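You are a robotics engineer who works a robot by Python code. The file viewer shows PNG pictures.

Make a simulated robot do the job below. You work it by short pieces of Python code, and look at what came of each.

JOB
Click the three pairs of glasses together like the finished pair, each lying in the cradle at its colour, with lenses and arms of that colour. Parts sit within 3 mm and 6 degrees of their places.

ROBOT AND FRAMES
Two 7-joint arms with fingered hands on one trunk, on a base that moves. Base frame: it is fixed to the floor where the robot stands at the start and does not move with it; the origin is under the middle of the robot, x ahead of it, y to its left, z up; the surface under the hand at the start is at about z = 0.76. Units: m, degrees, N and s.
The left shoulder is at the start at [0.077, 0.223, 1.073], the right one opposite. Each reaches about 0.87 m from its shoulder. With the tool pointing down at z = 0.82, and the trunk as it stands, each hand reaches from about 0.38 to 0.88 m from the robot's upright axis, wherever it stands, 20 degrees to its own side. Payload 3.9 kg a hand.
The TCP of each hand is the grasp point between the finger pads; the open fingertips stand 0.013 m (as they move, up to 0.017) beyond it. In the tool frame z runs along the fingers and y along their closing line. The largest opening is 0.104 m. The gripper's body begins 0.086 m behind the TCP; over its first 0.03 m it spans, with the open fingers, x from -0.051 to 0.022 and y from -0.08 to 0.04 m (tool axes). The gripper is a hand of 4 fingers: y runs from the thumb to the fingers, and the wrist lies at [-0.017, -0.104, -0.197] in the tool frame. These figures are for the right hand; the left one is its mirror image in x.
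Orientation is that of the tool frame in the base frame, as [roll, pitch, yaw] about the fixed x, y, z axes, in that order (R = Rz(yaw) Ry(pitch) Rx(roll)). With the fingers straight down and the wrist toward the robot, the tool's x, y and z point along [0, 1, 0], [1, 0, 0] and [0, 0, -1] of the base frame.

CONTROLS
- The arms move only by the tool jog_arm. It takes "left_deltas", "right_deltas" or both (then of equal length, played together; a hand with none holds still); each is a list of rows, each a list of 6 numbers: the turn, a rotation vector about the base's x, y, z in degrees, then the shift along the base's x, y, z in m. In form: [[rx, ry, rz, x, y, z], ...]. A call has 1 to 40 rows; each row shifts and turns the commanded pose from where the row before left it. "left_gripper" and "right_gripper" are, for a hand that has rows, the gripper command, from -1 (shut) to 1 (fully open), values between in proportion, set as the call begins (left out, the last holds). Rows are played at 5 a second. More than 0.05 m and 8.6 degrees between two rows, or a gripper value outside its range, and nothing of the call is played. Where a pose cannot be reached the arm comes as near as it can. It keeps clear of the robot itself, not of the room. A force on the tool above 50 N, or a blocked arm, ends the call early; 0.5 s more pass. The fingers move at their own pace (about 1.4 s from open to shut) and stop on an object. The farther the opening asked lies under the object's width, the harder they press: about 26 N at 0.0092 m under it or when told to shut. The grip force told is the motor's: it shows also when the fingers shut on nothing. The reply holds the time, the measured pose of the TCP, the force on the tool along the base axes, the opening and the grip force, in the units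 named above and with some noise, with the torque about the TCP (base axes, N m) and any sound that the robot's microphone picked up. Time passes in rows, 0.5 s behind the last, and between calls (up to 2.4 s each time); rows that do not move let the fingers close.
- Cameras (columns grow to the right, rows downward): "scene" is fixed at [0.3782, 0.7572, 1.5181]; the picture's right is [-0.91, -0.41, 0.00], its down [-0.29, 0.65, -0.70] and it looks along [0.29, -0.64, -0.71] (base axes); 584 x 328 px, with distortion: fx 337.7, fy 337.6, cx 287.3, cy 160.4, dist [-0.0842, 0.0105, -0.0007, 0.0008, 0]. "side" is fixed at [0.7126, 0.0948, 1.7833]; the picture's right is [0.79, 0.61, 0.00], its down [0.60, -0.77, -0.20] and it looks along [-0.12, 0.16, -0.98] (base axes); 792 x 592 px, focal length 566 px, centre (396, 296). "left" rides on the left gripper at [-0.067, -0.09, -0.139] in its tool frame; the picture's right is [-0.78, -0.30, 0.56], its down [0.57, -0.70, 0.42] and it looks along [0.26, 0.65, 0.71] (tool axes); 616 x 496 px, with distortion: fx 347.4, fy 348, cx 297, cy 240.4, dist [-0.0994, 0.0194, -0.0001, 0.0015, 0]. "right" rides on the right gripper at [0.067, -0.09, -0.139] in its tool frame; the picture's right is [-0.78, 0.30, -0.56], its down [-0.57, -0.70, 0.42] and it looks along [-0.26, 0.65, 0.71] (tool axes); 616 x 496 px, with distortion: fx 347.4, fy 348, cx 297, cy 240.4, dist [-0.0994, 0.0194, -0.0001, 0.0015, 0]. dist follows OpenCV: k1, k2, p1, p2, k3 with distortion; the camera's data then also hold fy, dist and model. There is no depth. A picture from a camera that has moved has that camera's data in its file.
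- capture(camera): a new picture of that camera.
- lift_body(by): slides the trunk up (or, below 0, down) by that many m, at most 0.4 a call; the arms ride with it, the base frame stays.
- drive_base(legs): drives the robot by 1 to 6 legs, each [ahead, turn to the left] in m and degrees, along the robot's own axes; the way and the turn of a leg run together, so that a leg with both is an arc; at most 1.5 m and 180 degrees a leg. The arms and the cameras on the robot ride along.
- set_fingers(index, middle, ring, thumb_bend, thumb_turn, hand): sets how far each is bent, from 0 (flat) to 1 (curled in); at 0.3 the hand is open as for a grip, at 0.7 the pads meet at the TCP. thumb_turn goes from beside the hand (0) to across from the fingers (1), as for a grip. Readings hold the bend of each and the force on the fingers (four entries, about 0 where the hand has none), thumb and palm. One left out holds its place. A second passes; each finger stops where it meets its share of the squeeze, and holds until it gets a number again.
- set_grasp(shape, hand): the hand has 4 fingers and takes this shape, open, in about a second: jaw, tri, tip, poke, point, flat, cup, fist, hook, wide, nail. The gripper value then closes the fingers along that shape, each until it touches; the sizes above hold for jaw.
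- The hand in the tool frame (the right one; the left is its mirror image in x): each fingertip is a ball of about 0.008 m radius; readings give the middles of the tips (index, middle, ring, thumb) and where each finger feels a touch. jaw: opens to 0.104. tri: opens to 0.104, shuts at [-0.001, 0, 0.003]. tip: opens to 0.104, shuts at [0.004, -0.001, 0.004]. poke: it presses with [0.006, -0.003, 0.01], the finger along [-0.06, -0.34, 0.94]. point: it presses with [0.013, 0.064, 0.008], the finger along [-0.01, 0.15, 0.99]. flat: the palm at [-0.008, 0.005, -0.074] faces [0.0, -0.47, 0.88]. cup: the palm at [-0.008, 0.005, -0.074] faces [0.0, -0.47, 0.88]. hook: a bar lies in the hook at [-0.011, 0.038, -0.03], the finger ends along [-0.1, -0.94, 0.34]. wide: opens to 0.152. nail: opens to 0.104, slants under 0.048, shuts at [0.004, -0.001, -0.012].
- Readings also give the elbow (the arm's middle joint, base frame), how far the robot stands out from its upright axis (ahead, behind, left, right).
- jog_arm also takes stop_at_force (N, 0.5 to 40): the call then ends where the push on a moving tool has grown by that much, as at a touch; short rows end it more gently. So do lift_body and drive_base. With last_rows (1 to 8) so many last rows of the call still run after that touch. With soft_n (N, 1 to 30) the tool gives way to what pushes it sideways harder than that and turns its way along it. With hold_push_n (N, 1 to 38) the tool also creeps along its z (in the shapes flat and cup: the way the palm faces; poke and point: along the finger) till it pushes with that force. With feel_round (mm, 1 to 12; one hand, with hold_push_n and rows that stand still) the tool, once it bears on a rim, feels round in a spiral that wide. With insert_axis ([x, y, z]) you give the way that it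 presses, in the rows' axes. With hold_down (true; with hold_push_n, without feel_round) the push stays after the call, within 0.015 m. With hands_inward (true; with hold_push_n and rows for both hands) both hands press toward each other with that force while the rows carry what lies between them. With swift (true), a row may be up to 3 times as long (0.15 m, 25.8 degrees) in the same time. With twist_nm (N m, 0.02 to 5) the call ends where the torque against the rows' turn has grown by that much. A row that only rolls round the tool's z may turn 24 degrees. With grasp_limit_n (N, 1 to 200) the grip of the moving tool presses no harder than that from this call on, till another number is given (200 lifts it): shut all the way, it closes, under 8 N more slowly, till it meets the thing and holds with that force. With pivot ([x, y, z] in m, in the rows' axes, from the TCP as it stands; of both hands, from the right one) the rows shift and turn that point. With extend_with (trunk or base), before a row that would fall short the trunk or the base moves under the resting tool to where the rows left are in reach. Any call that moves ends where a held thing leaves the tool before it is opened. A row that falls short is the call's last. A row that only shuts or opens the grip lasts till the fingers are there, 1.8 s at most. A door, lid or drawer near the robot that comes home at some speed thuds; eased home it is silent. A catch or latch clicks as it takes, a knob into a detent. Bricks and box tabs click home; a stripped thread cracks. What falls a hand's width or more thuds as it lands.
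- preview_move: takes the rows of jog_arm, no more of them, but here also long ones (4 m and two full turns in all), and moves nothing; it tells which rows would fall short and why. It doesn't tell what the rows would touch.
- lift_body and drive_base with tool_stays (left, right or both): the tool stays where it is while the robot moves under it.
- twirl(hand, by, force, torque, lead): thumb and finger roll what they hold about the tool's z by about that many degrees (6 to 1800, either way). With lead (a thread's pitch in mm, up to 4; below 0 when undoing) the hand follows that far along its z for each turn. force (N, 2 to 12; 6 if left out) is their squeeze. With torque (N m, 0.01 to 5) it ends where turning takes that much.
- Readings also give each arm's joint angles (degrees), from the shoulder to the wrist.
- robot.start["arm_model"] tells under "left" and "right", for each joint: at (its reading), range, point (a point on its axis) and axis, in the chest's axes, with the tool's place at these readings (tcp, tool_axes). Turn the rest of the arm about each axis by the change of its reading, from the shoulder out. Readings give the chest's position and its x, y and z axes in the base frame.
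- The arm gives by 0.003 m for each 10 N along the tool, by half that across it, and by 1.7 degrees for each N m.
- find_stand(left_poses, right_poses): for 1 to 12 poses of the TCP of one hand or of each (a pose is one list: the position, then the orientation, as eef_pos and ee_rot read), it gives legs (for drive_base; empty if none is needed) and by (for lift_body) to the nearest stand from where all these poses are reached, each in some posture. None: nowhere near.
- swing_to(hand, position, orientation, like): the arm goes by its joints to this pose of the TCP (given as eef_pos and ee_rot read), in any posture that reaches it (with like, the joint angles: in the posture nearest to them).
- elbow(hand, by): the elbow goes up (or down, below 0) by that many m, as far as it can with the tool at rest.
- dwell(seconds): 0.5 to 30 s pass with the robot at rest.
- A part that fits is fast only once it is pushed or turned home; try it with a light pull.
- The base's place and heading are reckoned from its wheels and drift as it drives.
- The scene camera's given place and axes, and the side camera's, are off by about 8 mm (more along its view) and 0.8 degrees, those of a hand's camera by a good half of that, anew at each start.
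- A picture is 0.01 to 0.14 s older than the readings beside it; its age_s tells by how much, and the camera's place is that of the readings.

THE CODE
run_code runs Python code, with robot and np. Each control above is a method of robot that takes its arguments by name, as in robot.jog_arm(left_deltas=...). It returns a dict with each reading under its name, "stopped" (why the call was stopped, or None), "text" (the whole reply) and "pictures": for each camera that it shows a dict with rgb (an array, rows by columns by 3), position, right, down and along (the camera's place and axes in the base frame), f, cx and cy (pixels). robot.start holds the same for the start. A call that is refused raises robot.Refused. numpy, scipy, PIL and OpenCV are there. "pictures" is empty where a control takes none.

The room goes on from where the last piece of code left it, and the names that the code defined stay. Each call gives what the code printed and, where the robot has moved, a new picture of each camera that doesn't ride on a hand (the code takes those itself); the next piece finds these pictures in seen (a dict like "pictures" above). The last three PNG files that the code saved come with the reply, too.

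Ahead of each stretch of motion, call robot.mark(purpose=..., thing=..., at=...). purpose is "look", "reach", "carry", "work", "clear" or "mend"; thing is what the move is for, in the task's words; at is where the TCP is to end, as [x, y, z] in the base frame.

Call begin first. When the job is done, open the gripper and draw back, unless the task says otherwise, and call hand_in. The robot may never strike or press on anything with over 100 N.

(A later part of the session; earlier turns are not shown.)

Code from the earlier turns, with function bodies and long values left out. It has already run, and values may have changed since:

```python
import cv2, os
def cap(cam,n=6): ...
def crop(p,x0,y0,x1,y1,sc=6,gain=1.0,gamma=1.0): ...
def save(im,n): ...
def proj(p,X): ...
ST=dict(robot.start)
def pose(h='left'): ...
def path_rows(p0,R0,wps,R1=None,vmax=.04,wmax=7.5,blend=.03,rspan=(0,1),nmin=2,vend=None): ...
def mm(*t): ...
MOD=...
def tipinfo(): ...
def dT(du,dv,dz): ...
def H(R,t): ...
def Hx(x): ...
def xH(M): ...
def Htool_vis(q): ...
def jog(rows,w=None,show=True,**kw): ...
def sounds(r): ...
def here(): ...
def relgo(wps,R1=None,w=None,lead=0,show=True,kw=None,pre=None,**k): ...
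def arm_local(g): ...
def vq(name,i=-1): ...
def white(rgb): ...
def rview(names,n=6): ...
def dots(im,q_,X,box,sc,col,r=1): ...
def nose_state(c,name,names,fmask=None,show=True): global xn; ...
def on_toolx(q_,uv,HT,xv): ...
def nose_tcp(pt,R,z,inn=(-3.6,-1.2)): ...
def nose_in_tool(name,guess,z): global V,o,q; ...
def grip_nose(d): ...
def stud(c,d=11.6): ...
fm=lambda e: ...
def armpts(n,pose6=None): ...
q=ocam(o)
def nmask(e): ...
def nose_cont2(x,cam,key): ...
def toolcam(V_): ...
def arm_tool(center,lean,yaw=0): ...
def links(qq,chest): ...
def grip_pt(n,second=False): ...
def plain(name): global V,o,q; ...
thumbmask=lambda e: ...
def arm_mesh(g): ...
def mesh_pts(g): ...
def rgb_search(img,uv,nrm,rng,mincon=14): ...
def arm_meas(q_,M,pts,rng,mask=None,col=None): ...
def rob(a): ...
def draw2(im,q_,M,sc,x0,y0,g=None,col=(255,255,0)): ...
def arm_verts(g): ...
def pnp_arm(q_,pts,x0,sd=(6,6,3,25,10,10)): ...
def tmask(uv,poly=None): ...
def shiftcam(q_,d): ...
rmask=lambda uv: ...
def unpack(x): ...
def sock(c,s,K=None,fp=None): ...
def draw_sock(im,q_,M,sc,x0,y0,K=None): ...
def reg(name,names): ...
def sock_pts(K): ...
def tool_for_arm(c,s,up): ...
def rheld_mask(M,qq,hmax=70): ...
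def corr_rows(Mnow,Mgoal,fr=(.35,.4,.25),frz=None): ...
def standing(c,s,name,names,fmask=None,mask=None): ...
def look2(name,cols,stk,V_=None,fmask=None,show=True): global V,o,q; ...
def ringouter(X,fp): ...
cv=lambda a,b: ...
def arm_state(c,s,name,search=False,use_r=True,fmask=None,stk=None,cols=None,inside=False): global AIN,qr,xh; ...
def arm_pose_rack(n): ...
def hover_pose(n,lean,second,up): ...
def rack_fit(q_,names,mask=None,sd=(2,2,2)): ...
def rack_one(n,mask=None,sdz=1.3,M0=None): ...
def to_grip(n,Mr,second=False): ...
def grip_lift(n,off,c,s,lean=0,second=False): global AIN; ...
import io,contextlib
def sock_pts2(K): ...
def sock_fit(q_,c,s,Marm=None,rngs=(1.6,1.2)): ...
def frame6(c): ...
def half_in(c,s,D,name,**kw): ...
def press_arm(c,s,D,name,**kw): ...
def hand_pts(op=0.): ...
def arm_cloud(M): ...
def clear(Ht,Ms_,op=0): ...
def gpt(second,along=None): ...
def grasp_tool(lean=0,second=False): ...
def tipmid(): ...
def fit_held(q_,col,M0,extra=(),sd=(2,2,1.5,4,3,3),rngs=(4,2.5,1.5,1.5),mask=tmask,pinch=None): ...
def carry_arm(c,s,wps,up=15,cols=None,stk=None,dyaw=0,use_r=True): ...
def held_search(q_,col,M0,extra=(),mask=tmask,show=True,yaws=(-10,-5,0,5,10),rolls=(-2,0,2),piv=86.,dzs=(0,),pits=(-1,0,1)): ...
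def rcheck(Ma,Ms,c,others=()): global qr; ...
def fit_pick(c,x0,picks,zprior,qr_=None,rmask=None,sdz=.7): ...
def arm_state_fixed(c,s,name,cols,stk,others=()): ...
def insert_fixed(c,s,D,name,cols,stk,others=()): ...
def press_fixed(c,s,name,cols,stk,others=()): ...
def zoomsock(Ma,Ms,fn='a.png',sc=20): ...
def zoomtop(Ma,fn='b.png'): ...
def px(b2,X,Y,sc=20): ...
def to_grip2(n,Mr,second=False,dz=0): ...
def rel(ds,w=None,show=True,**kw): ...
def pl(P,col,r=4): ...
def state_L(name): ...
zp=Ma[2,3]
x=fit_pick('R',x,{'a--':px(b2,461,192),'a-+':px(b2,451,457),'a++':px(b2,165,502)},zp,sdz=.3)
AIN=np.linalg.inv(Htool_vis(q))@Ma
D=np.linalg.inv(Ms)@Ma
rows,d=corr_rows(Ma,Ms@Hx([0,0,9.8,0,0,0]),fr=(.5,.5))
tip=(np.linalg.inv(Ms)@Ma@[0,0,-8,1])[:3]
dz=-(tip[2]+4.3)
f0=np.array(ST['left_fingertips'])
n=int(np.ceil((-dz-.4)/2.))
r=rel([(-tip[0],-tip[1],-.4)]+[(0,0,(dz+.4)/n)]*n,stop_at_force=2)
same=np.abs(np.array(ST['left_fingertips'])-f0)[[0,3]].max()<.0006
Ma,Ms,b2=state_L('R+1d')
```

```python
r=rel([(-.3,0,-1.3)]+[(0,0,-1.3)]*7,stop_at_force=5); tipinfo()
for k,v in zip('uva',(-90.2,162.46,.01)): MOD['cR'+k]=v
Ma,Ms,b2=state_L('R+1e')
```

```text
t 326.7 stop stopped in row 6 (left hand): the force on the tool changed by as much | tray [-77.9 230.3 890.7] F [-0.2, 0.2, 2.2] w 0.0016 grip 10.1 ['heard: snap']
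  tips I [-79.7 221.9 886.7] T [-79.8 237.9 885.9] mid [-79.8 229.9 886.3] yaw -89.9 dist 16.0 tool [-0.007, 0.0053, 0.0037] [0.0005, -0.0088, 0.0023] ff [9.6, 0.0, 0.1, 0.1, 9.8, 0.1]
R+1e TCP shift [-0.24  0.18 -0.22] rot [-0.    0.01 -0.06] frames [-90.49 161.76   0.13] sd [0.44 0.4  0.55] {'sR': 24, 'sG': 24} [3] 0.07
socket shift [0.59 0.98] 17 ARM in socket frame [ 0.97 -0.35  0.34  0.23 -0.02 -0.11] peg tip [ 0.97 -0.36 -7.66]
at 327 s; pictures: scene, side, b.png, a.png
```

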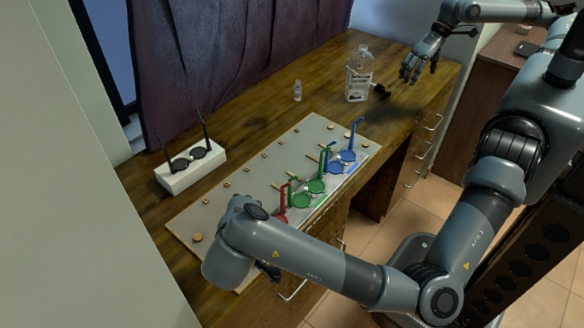

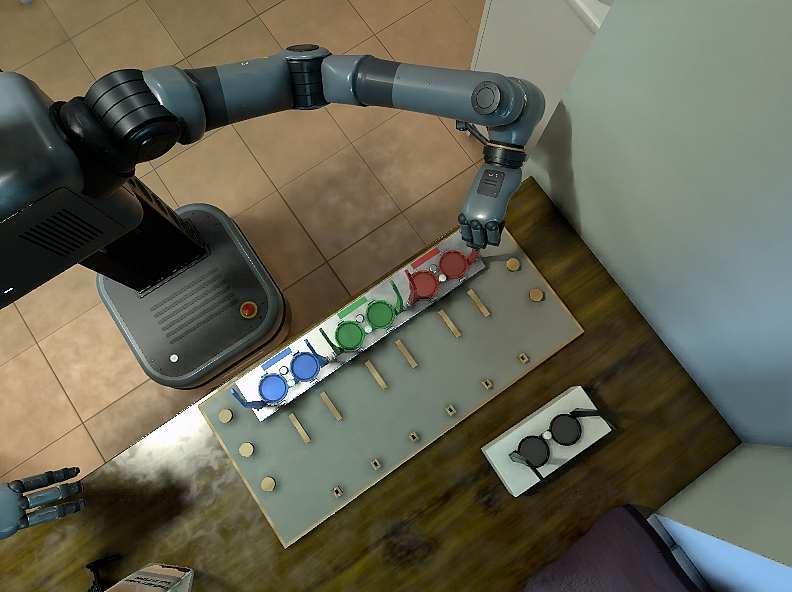

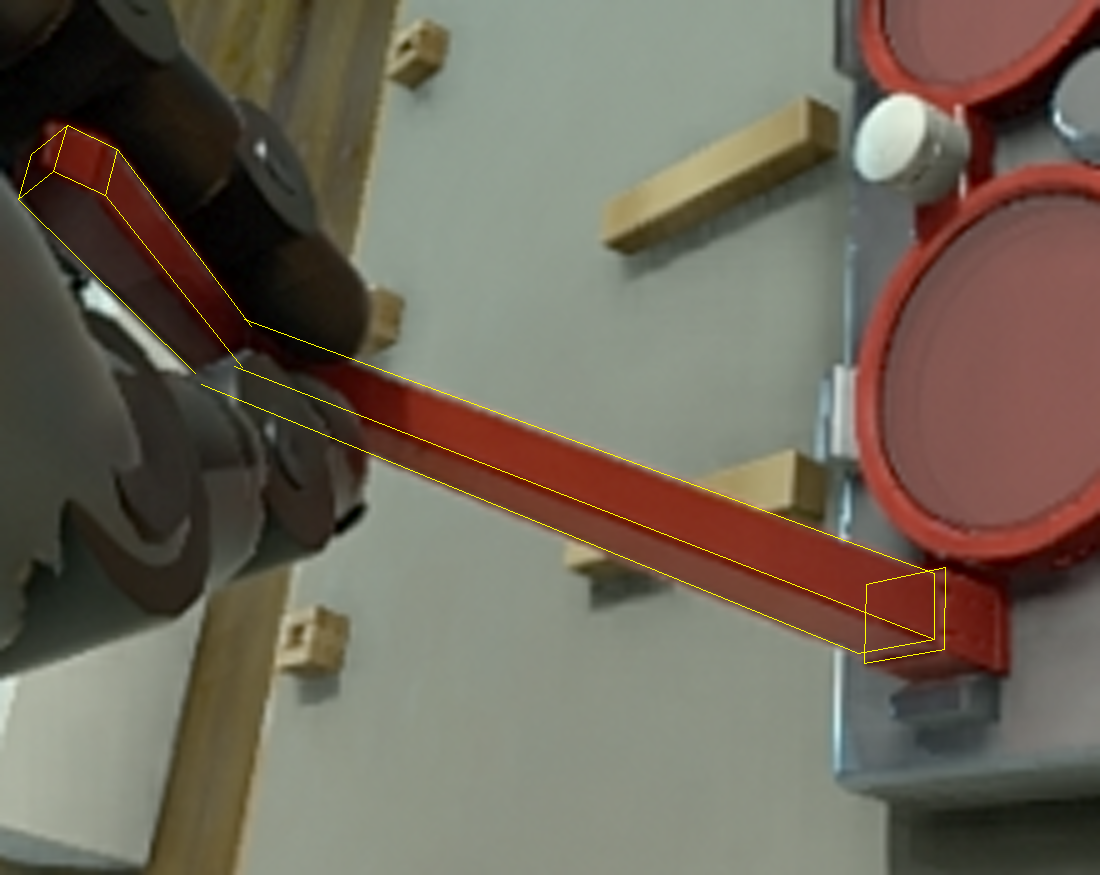

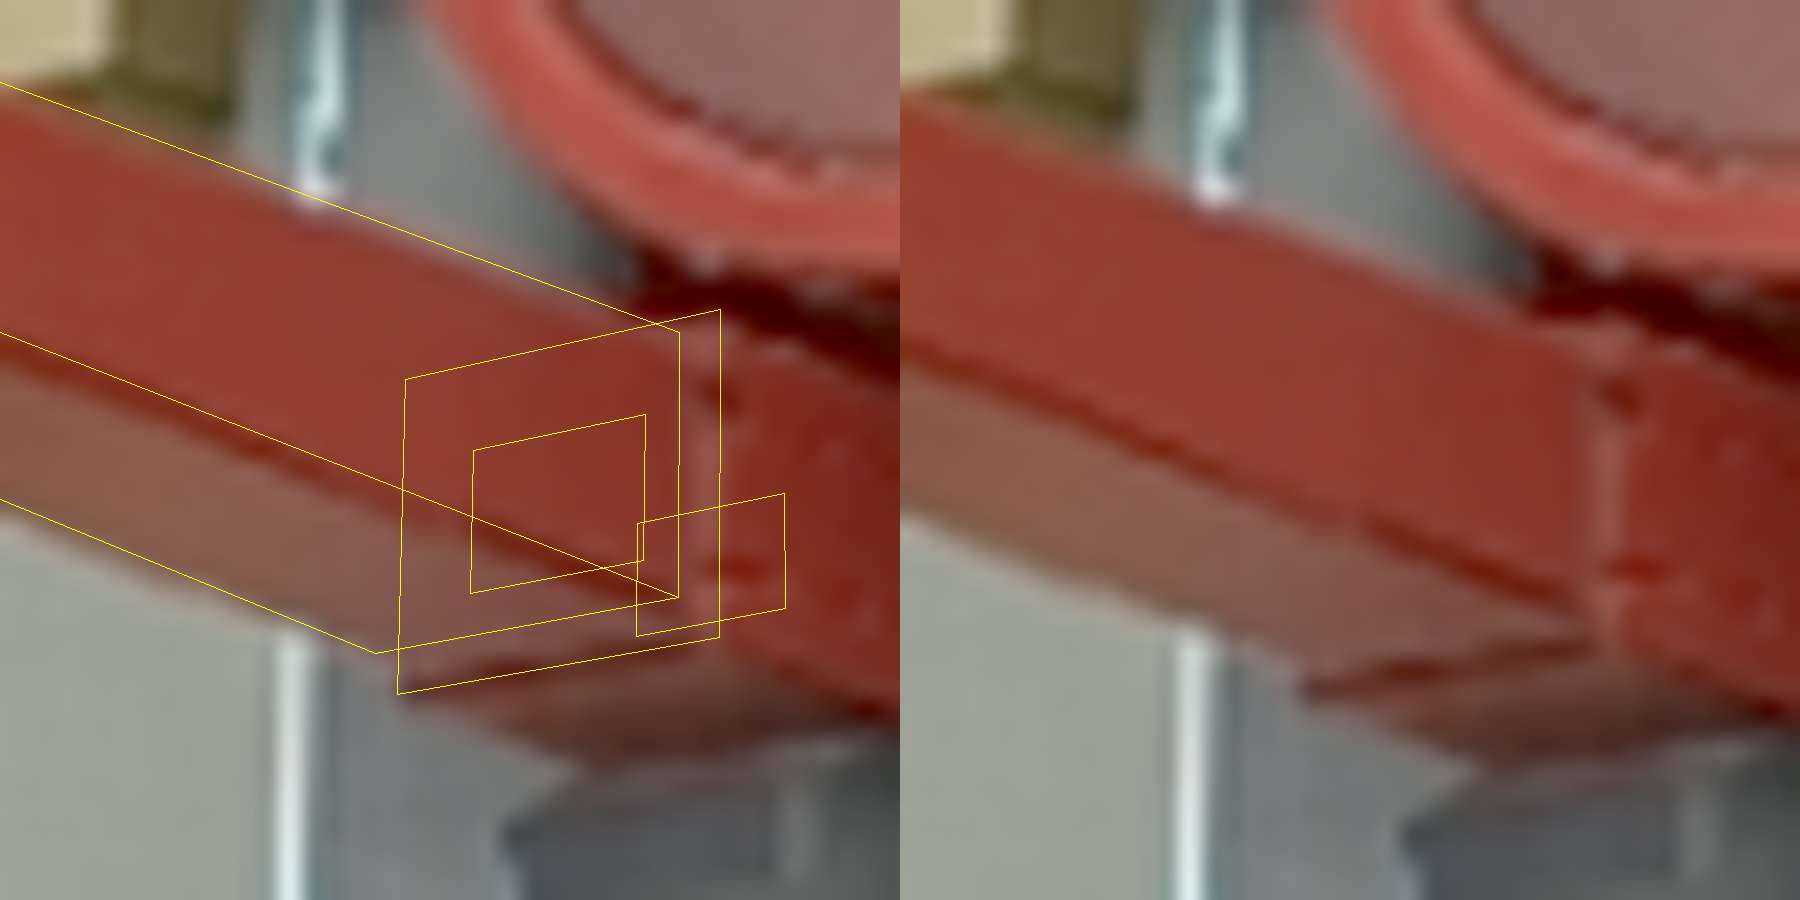

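```python
for k,v in zip('uva',(-90.1,162.5,.01)): MOD['cR'+k]=v
HT=Htool_vis(q); steps=[(0,0,0),(0,0,2),(4,0,6),(10,0,14),(6,0,18)]; cum=np.zeros(3)
for d in steps:
    cum=cum+d; print(cum,clear(H(np.eye(3),cum)@HT,[sock('R',1)],10))
robot.mark(purpose='clear',thing='red arm',at=(pose()[0]+dT(*cum)).tolist())
r=rel([(0,0,0)],w=0,grasp_limit_n=3); s1=sounds(r)
r=rel(steps,w=.02); print(s1,sounds(r))
look2('leftR1',['R'],['sR','sG'])
box=np.array([290,220,510,420]); im=crop(q,*box,5,gamma=.6); draw2(im,q,sock('R',1),5,*box[:2]); save(im,'a.png')
```

```text
[0. 0. 0.] 4.0
[0. 0. 2.] 4.1
[4. 0. 8.] 4.5
[14.  0. 22.] 9.2
[20.  0. 40.] 22.1
t 327.4 stop  | tray [-77.9 230.3 890.7] F [0.6, -0.3, 1.1] w 0.0022 grip 3.6 []
t 329.6 stop  | tray [-57.5 228.3 930.1] F [-1.1, -0.9, -0.4] w 0.0198 grip 0.0 []
[] []
leftR1 TCP shift [-0.3   0.79  0.67] rot [ 0.07  0.01 -0.03] frames [-90.48 161.92  -0.19] sd [0.45 0.62 0.53] {'sR': 24, 'sG': 24} [2] 0.05
at 330 s; pictures: scene, side, a.png
```

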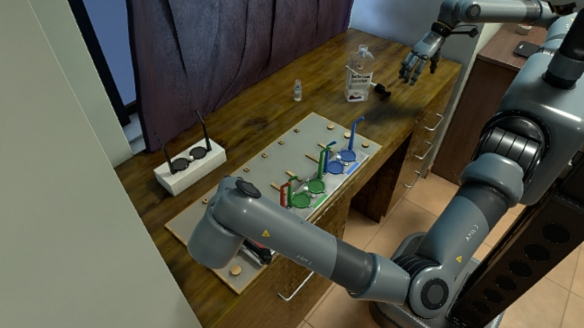

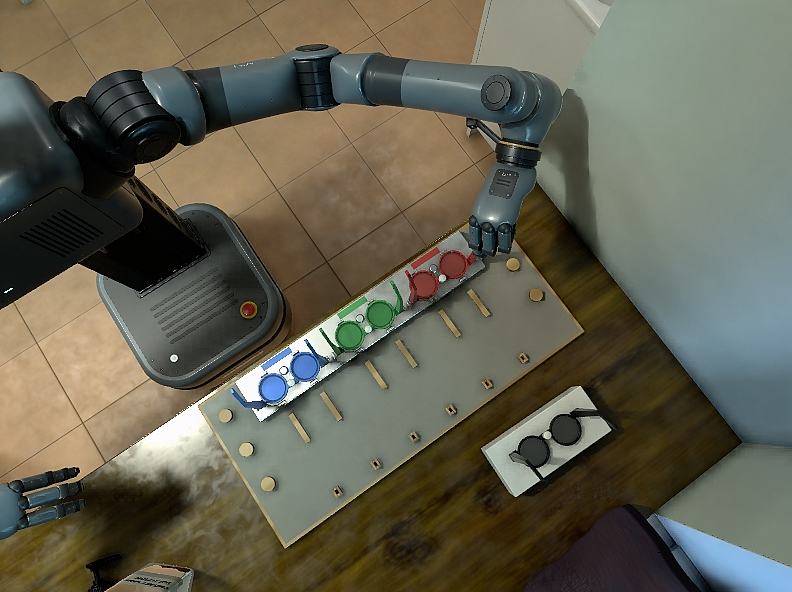

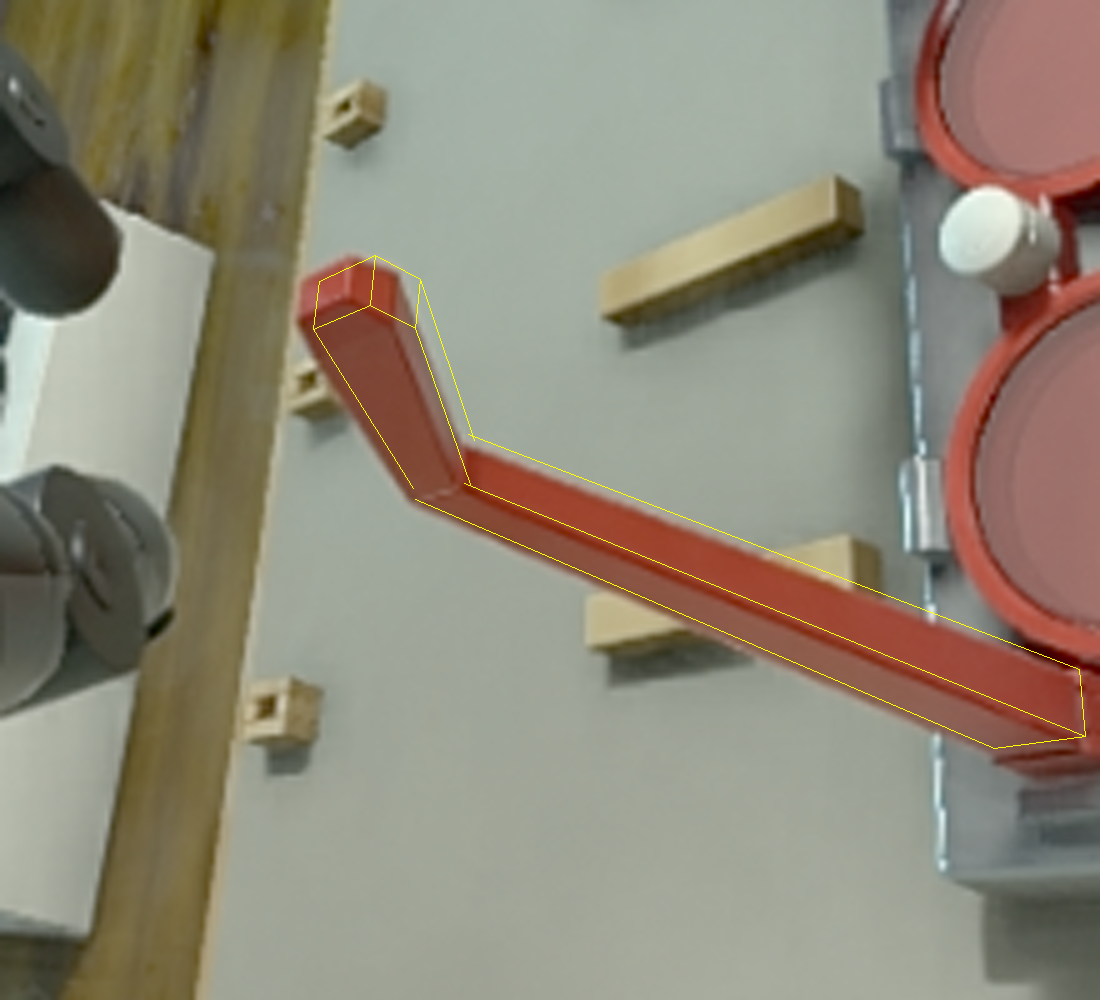

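```python
p,R=here(); wps=[mm(-56,224,968),mm(-110,190,1010),mm(-165,160,1020)]
rows=path_rows(p,R,wps,R,vmax=.035,blend=.03)
pv=robot.preview_move(left_deltas=[list(map(float,a)) for a in rows]); print(len(rows),pv['text'][:200])
if 'every row is in reach' in pv['text']:
    robot.mark(purpose='clear',thing='the three pairs of glasses',at=wps[-1].tolist())
    r=relgo(wps,R,w=.104,vmax=.035,blend=.03)
    plain('final'); save(crop(q,0,0,616,496,2.5,gamma=.8),'a.png')
    pr=cap('right',8); save(crop(pr,200,0,500,200,5,gamma=.8),'b.png')
    ps=cap('side',8); save(crop(ps,200,210,640,520,4,gamma=.9),'c.png')
```

```text
7 every row is in reach
left fingertips at the last pose, as now bent (base frame): [[0.551, 0.339, 1.017], [0.545, 0.375, 1.061], [0.559, 0.385, 1.074], [0.554, 0.373, 1.01]]
t 331.5 stop  | tray [-165.1  162.6 1017.2] F [-0.3, -0.2, -0.5] w 0.0912 grip 0.1 []
  miss [-0.1  2.6 -2.8] rows 7 joints [-16.9, 54.7, 65.2, 112.8, 117.4, -98.0, -60.1]
at 336 s; pictures: scene, side, a.png, b.png, c.png
```

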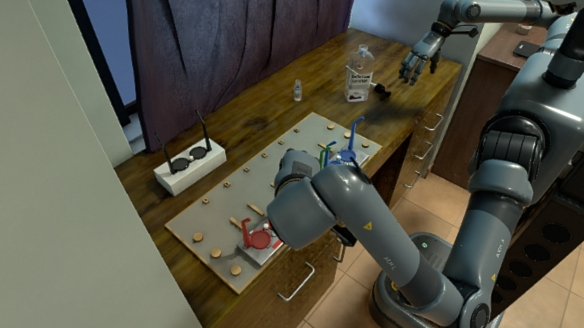

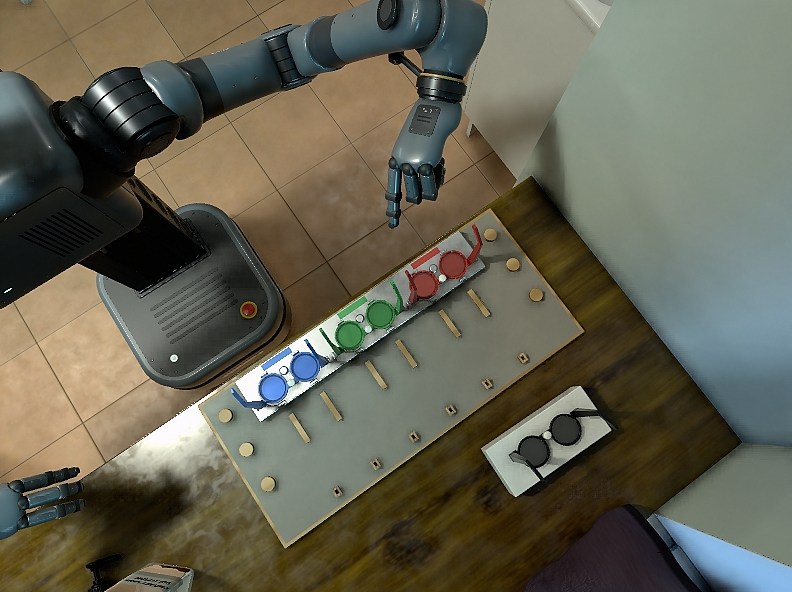

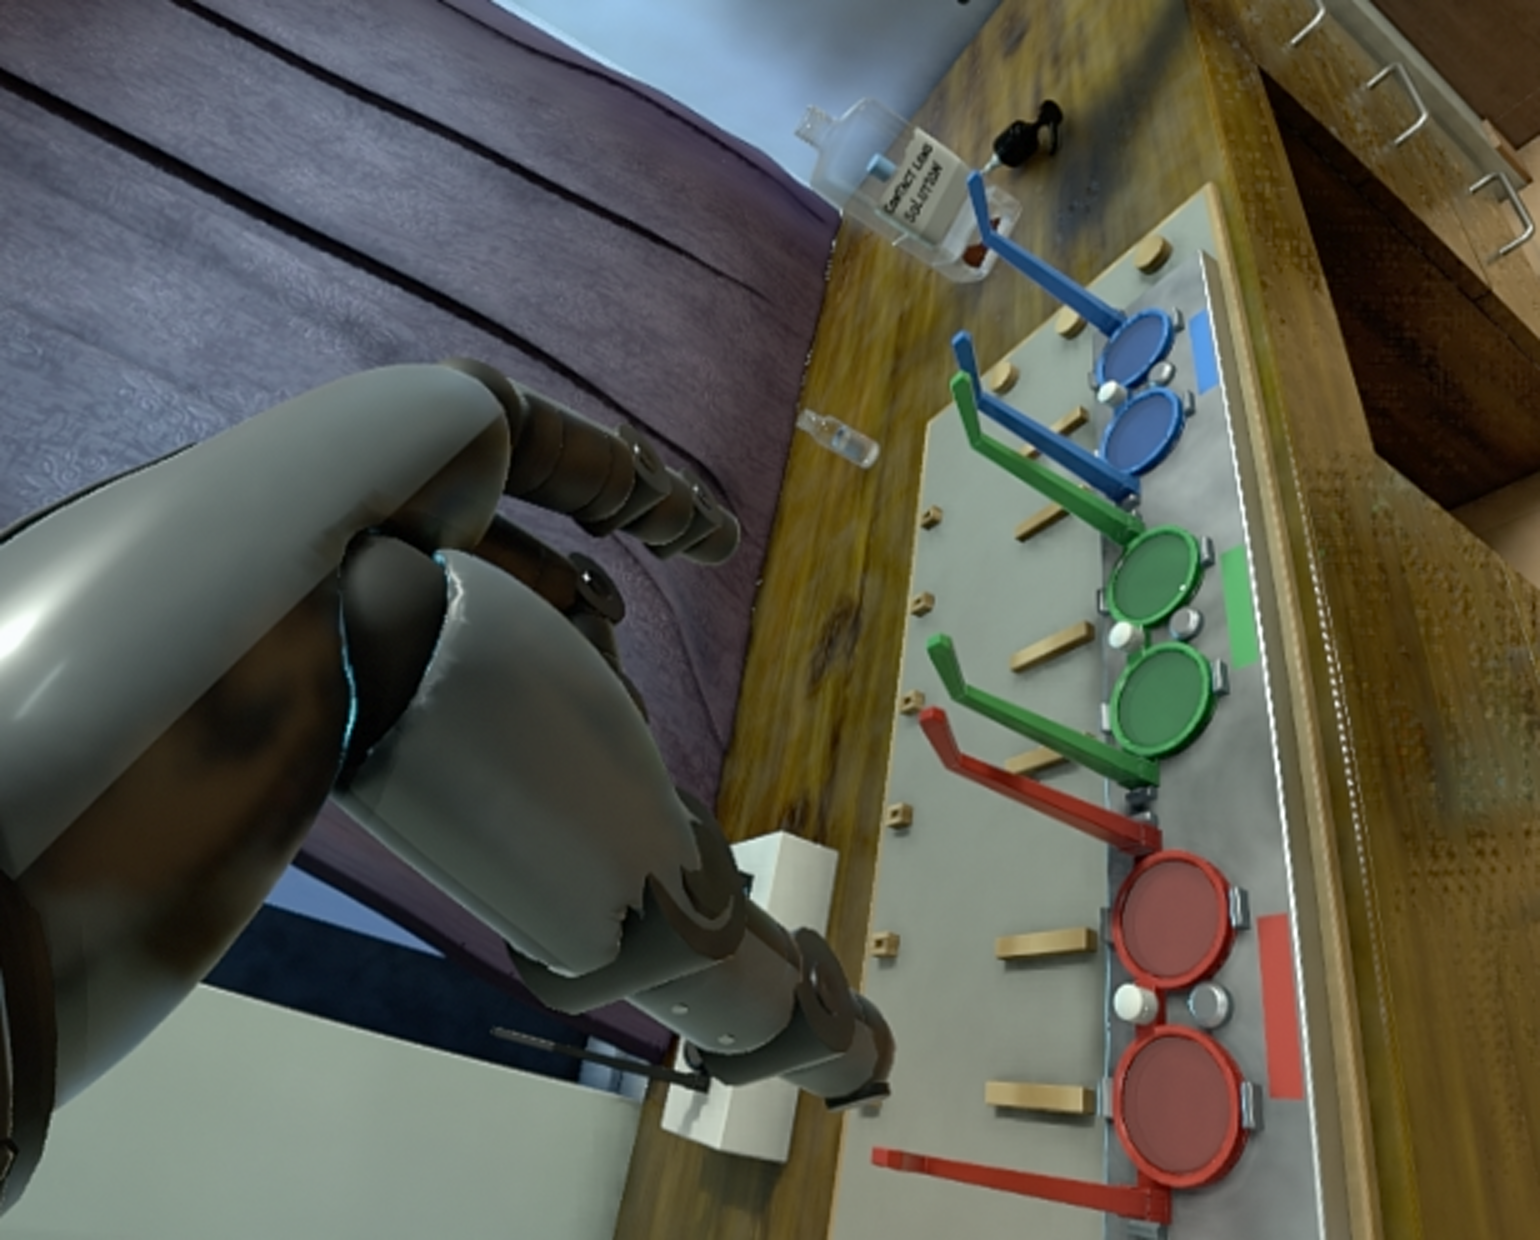

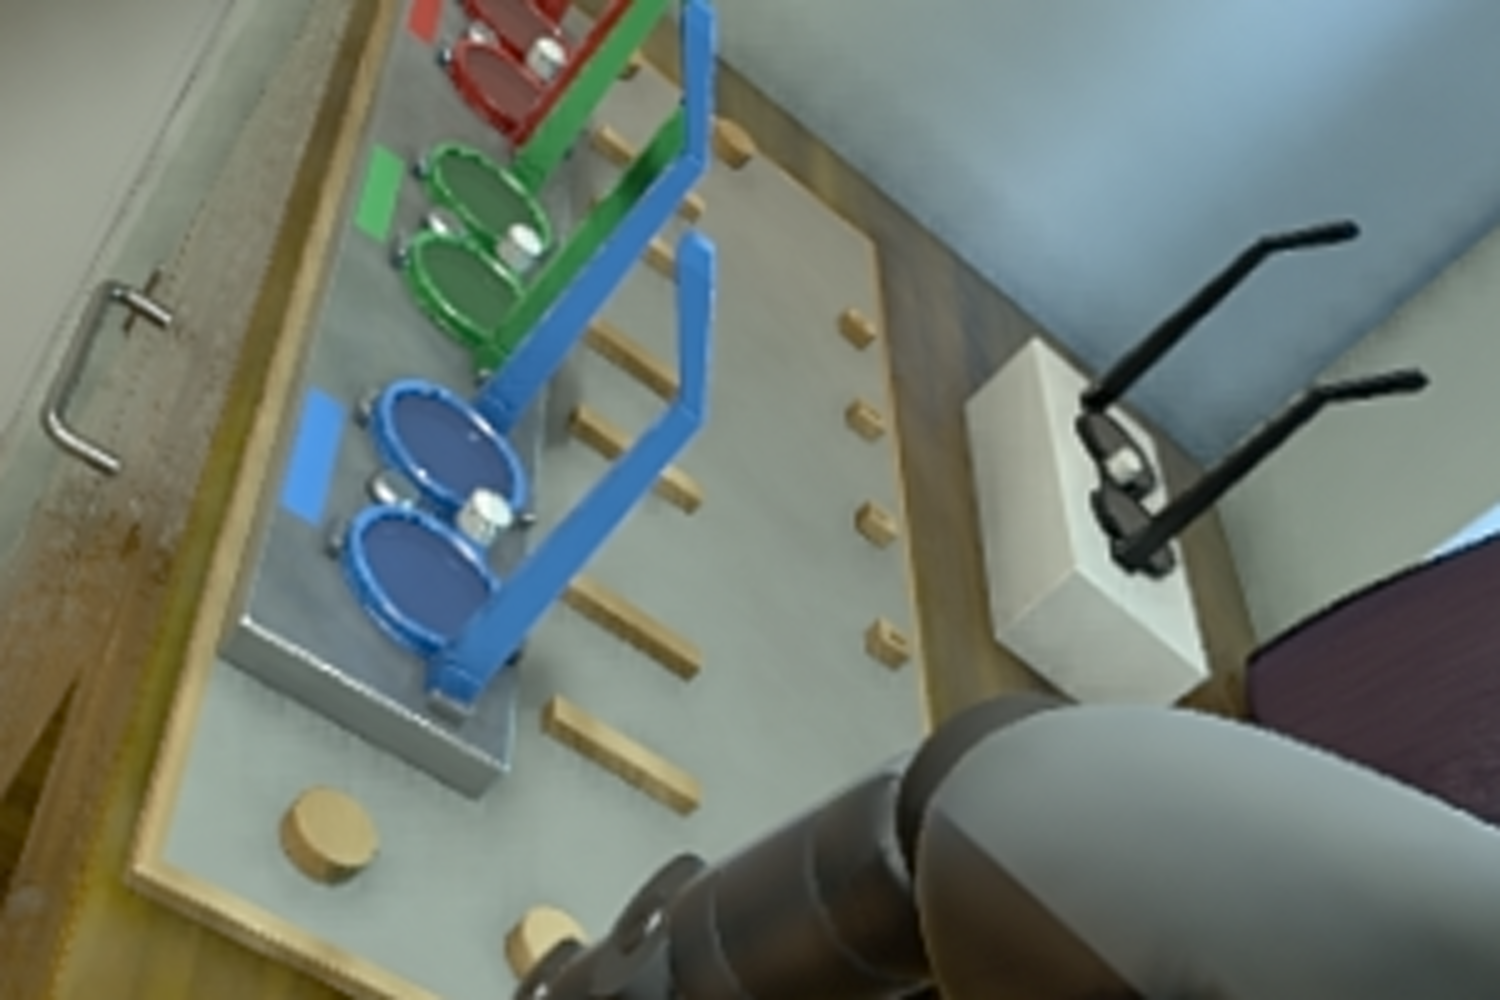

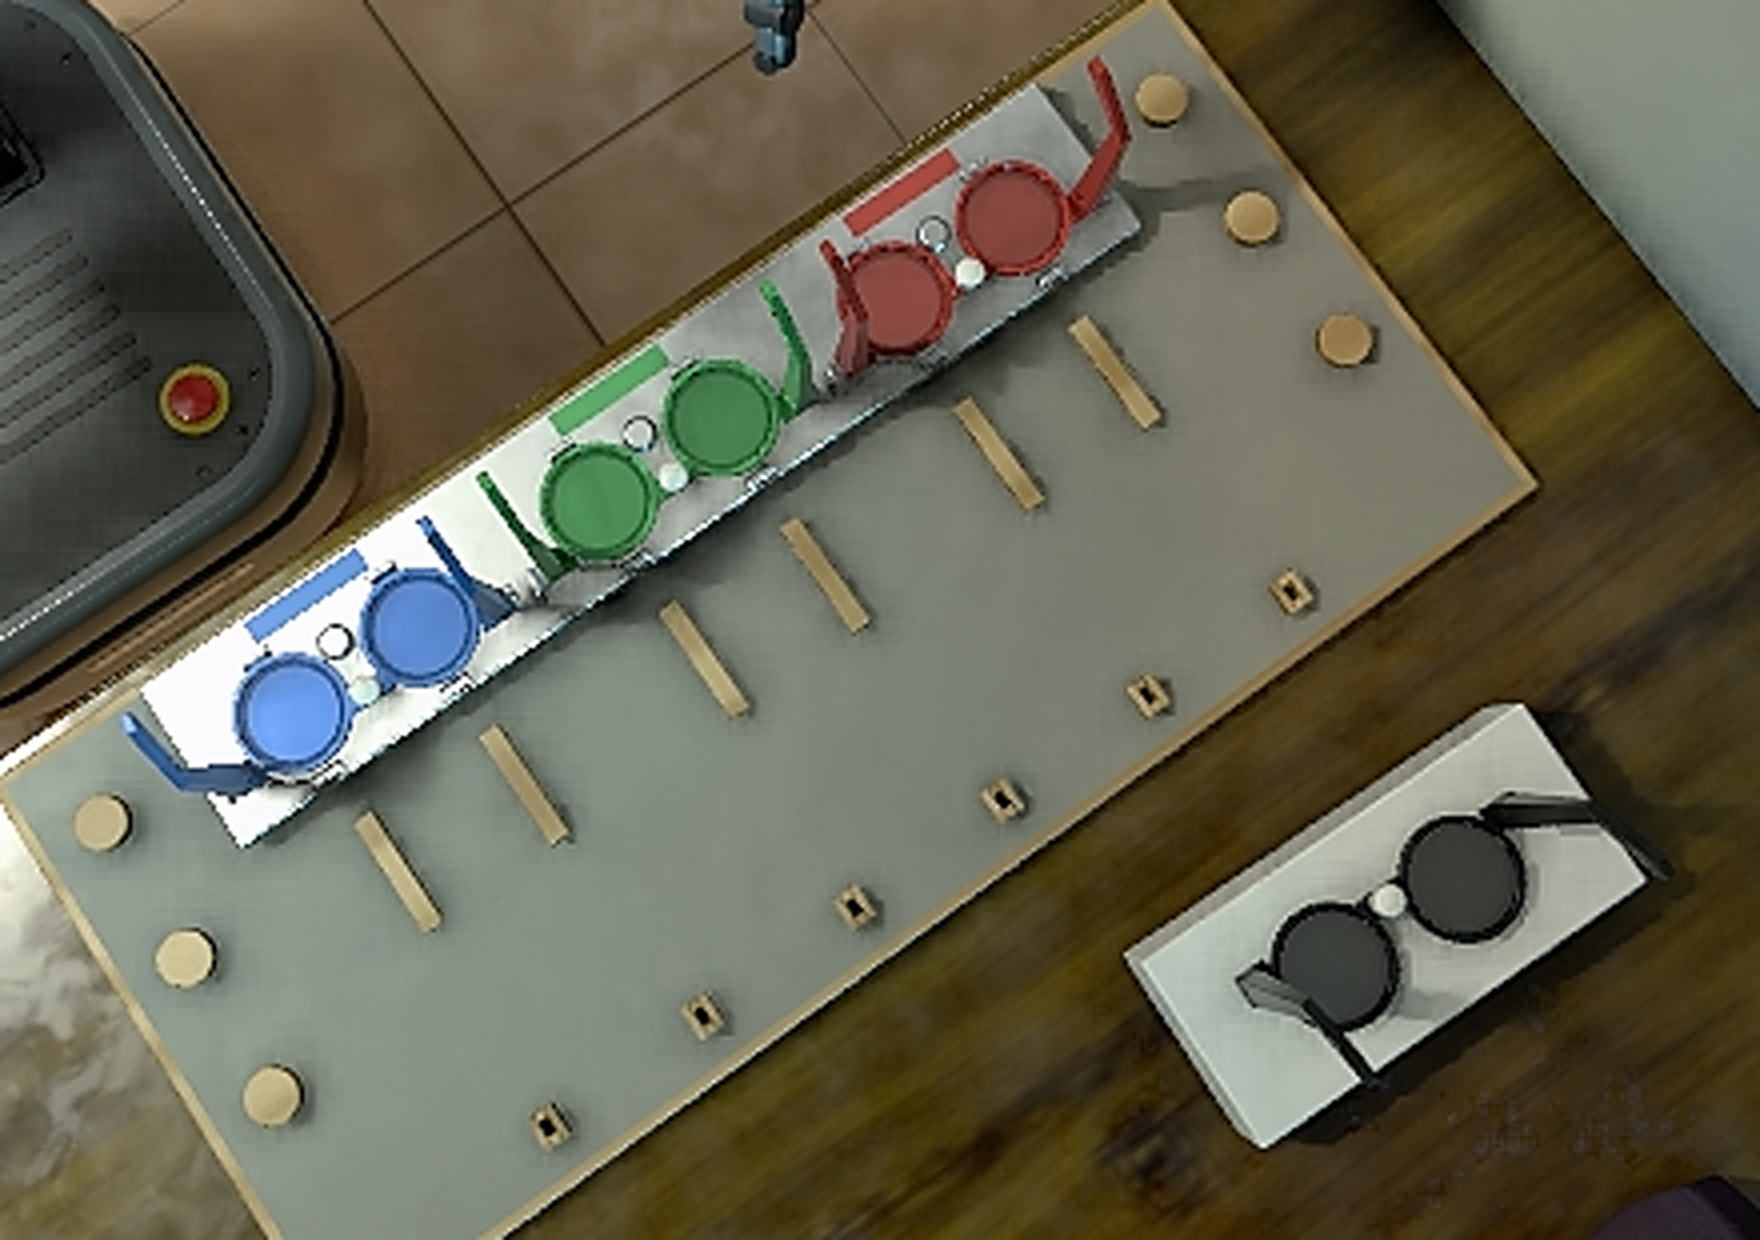

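```python
for k,v in zip('uva',(-90.1,162.5,.01)): MOD['cR'+k]=v
look2('final2',['R','G','B'],['sR','sG','sB'])
for k,v in zip('uva',(-90.1,162.5,.01)): MOD['cR'+k]=v
box=np.array([335,60,535,496]); im=crop(q,*box,4,gamma=.75)
for c in 'RGB':
    for s in (-1,1):
        draw2(im,q,sock(c,s),4,*box[:2])
        with contextlib.redirect_stdout(io.StringIO()):
            x,ms=fit_held(q,c,sock(c,s),sd=(.7,.7,.4,4,3,3),rngs=(3,2,1.5),mask=lambda uv:uv[:,0]>340,pinch=False)
        print(c,s,np.round(xH(np.linalg.inv(sock(c,s))@Hx(x)),1),int(ms[0][2].sum()))
save(im,'a.png')
s0=robot.start['pictures']; a=np.hstack([s0['scene']['rgb'],cap('scene',2)['rgb']]); b=np.hstack([s0['side']['rgb'],cap('side',2)['rgb']])
save(cv2.resize(a,None,fx=1.6,fy=1.6,interpolation=cv2.INTER_CUBIC),'b.png'); save(b,'c.png')
```

```text
final2 TCP shift [ 0.27 -1.49  1.28] rot [ 0.25 -0.02 -0.03] frames [ -90.46  163.26    0.09  -90.81   -0.3     0.    -87.13 -162.28   -1.01] sd [0.53 0.32 0.55 0.42 0.61 0.48 0.49 0.58 0.56] {'sR': 24, 'sG': 24, 'sB': 24} [5, 3, 7] 0.09
R -1 [-0.6  0.4 -0.3  0.3  1.5  0.7] 64
R 1 [-0.2  0.5 -0.1 -0.3  1.   0.2] 54
G -1 [1.5 0.5 0.2 1.2 0.3 0.9] 61
G 1 [ 0.7  0.9 -0.1  0.1  1.   0.5] 64
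B -1 [-0.1 -0.3  0.1  0.2  0.1  0.6] 65
B 1 [-0.8 -0.9  0.   0.4  0.3  0.5] 55
at 341 s; pictures: a.png, b.png, c.png
```

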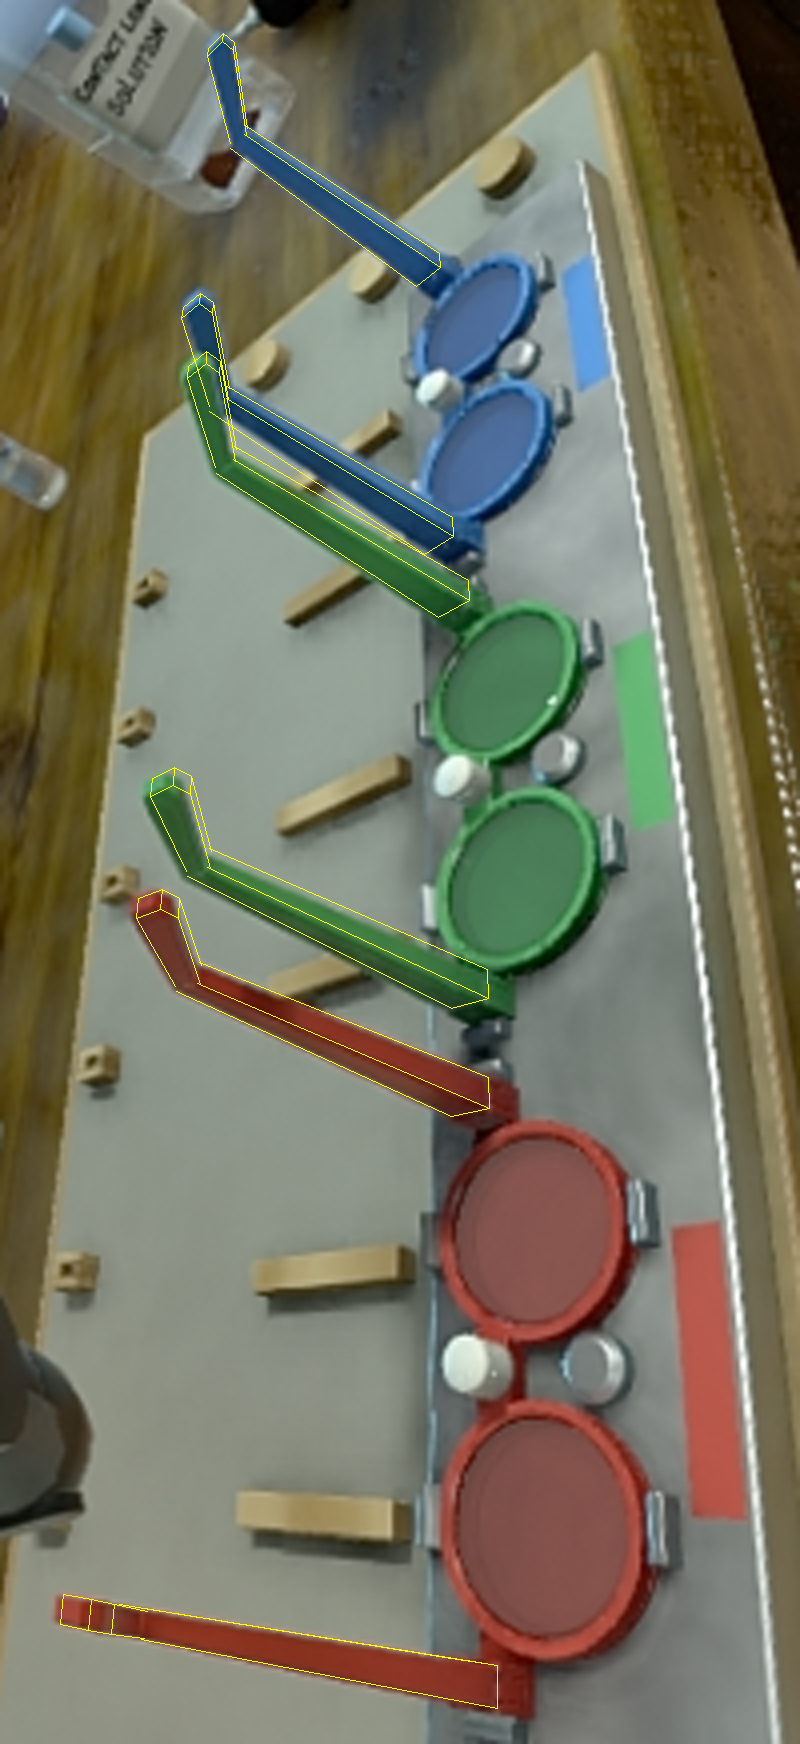

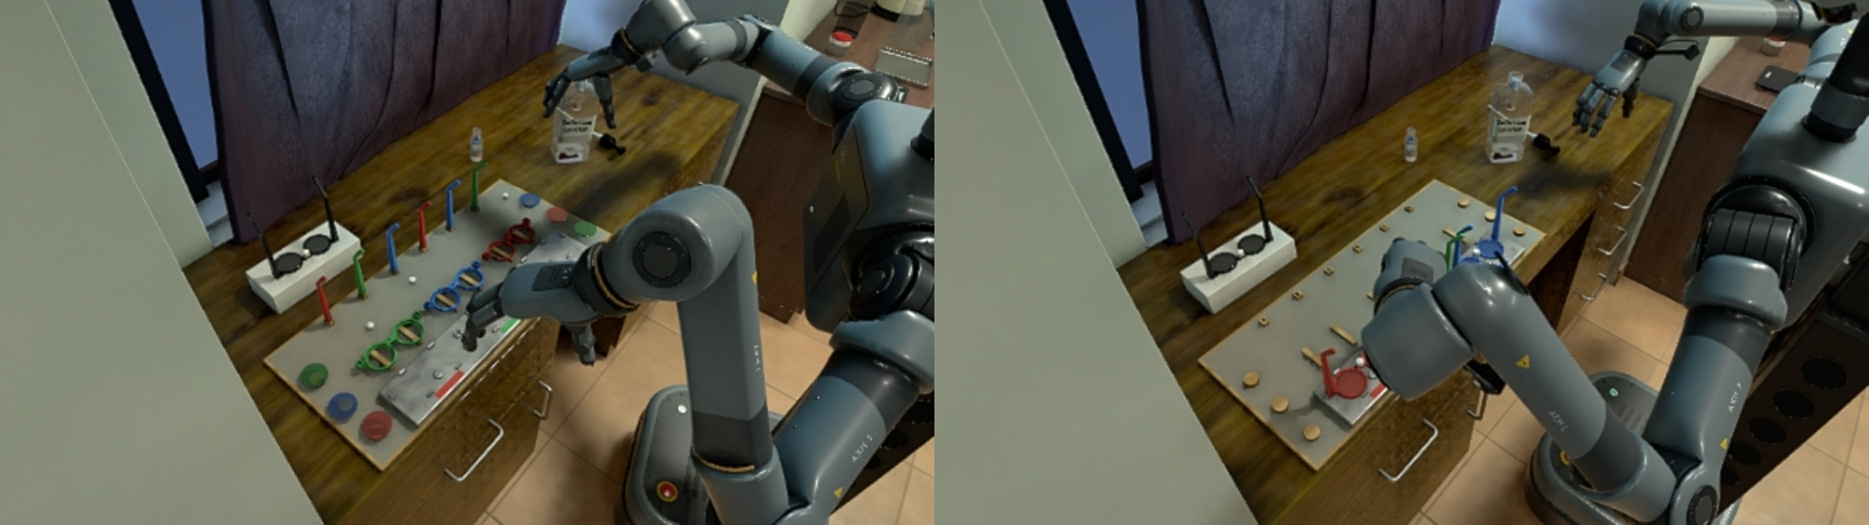

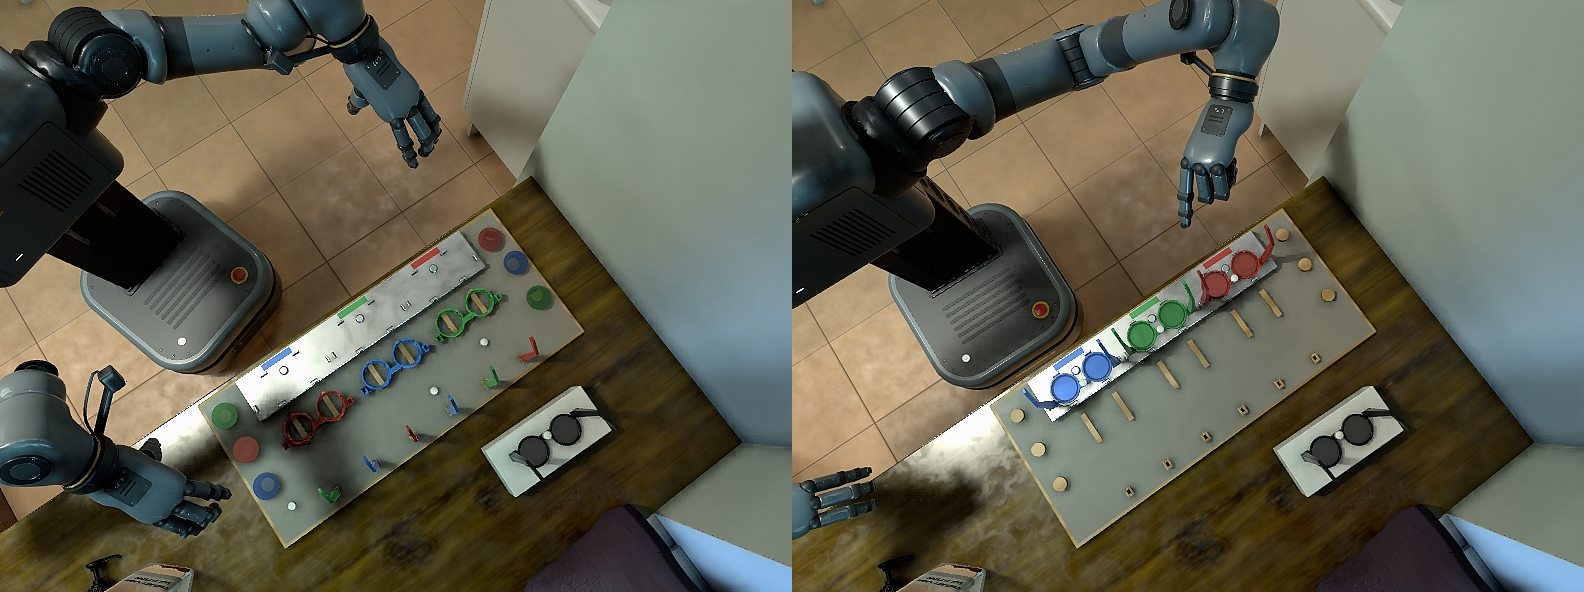

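Request:
hand_in()

```text
Handed in.
```

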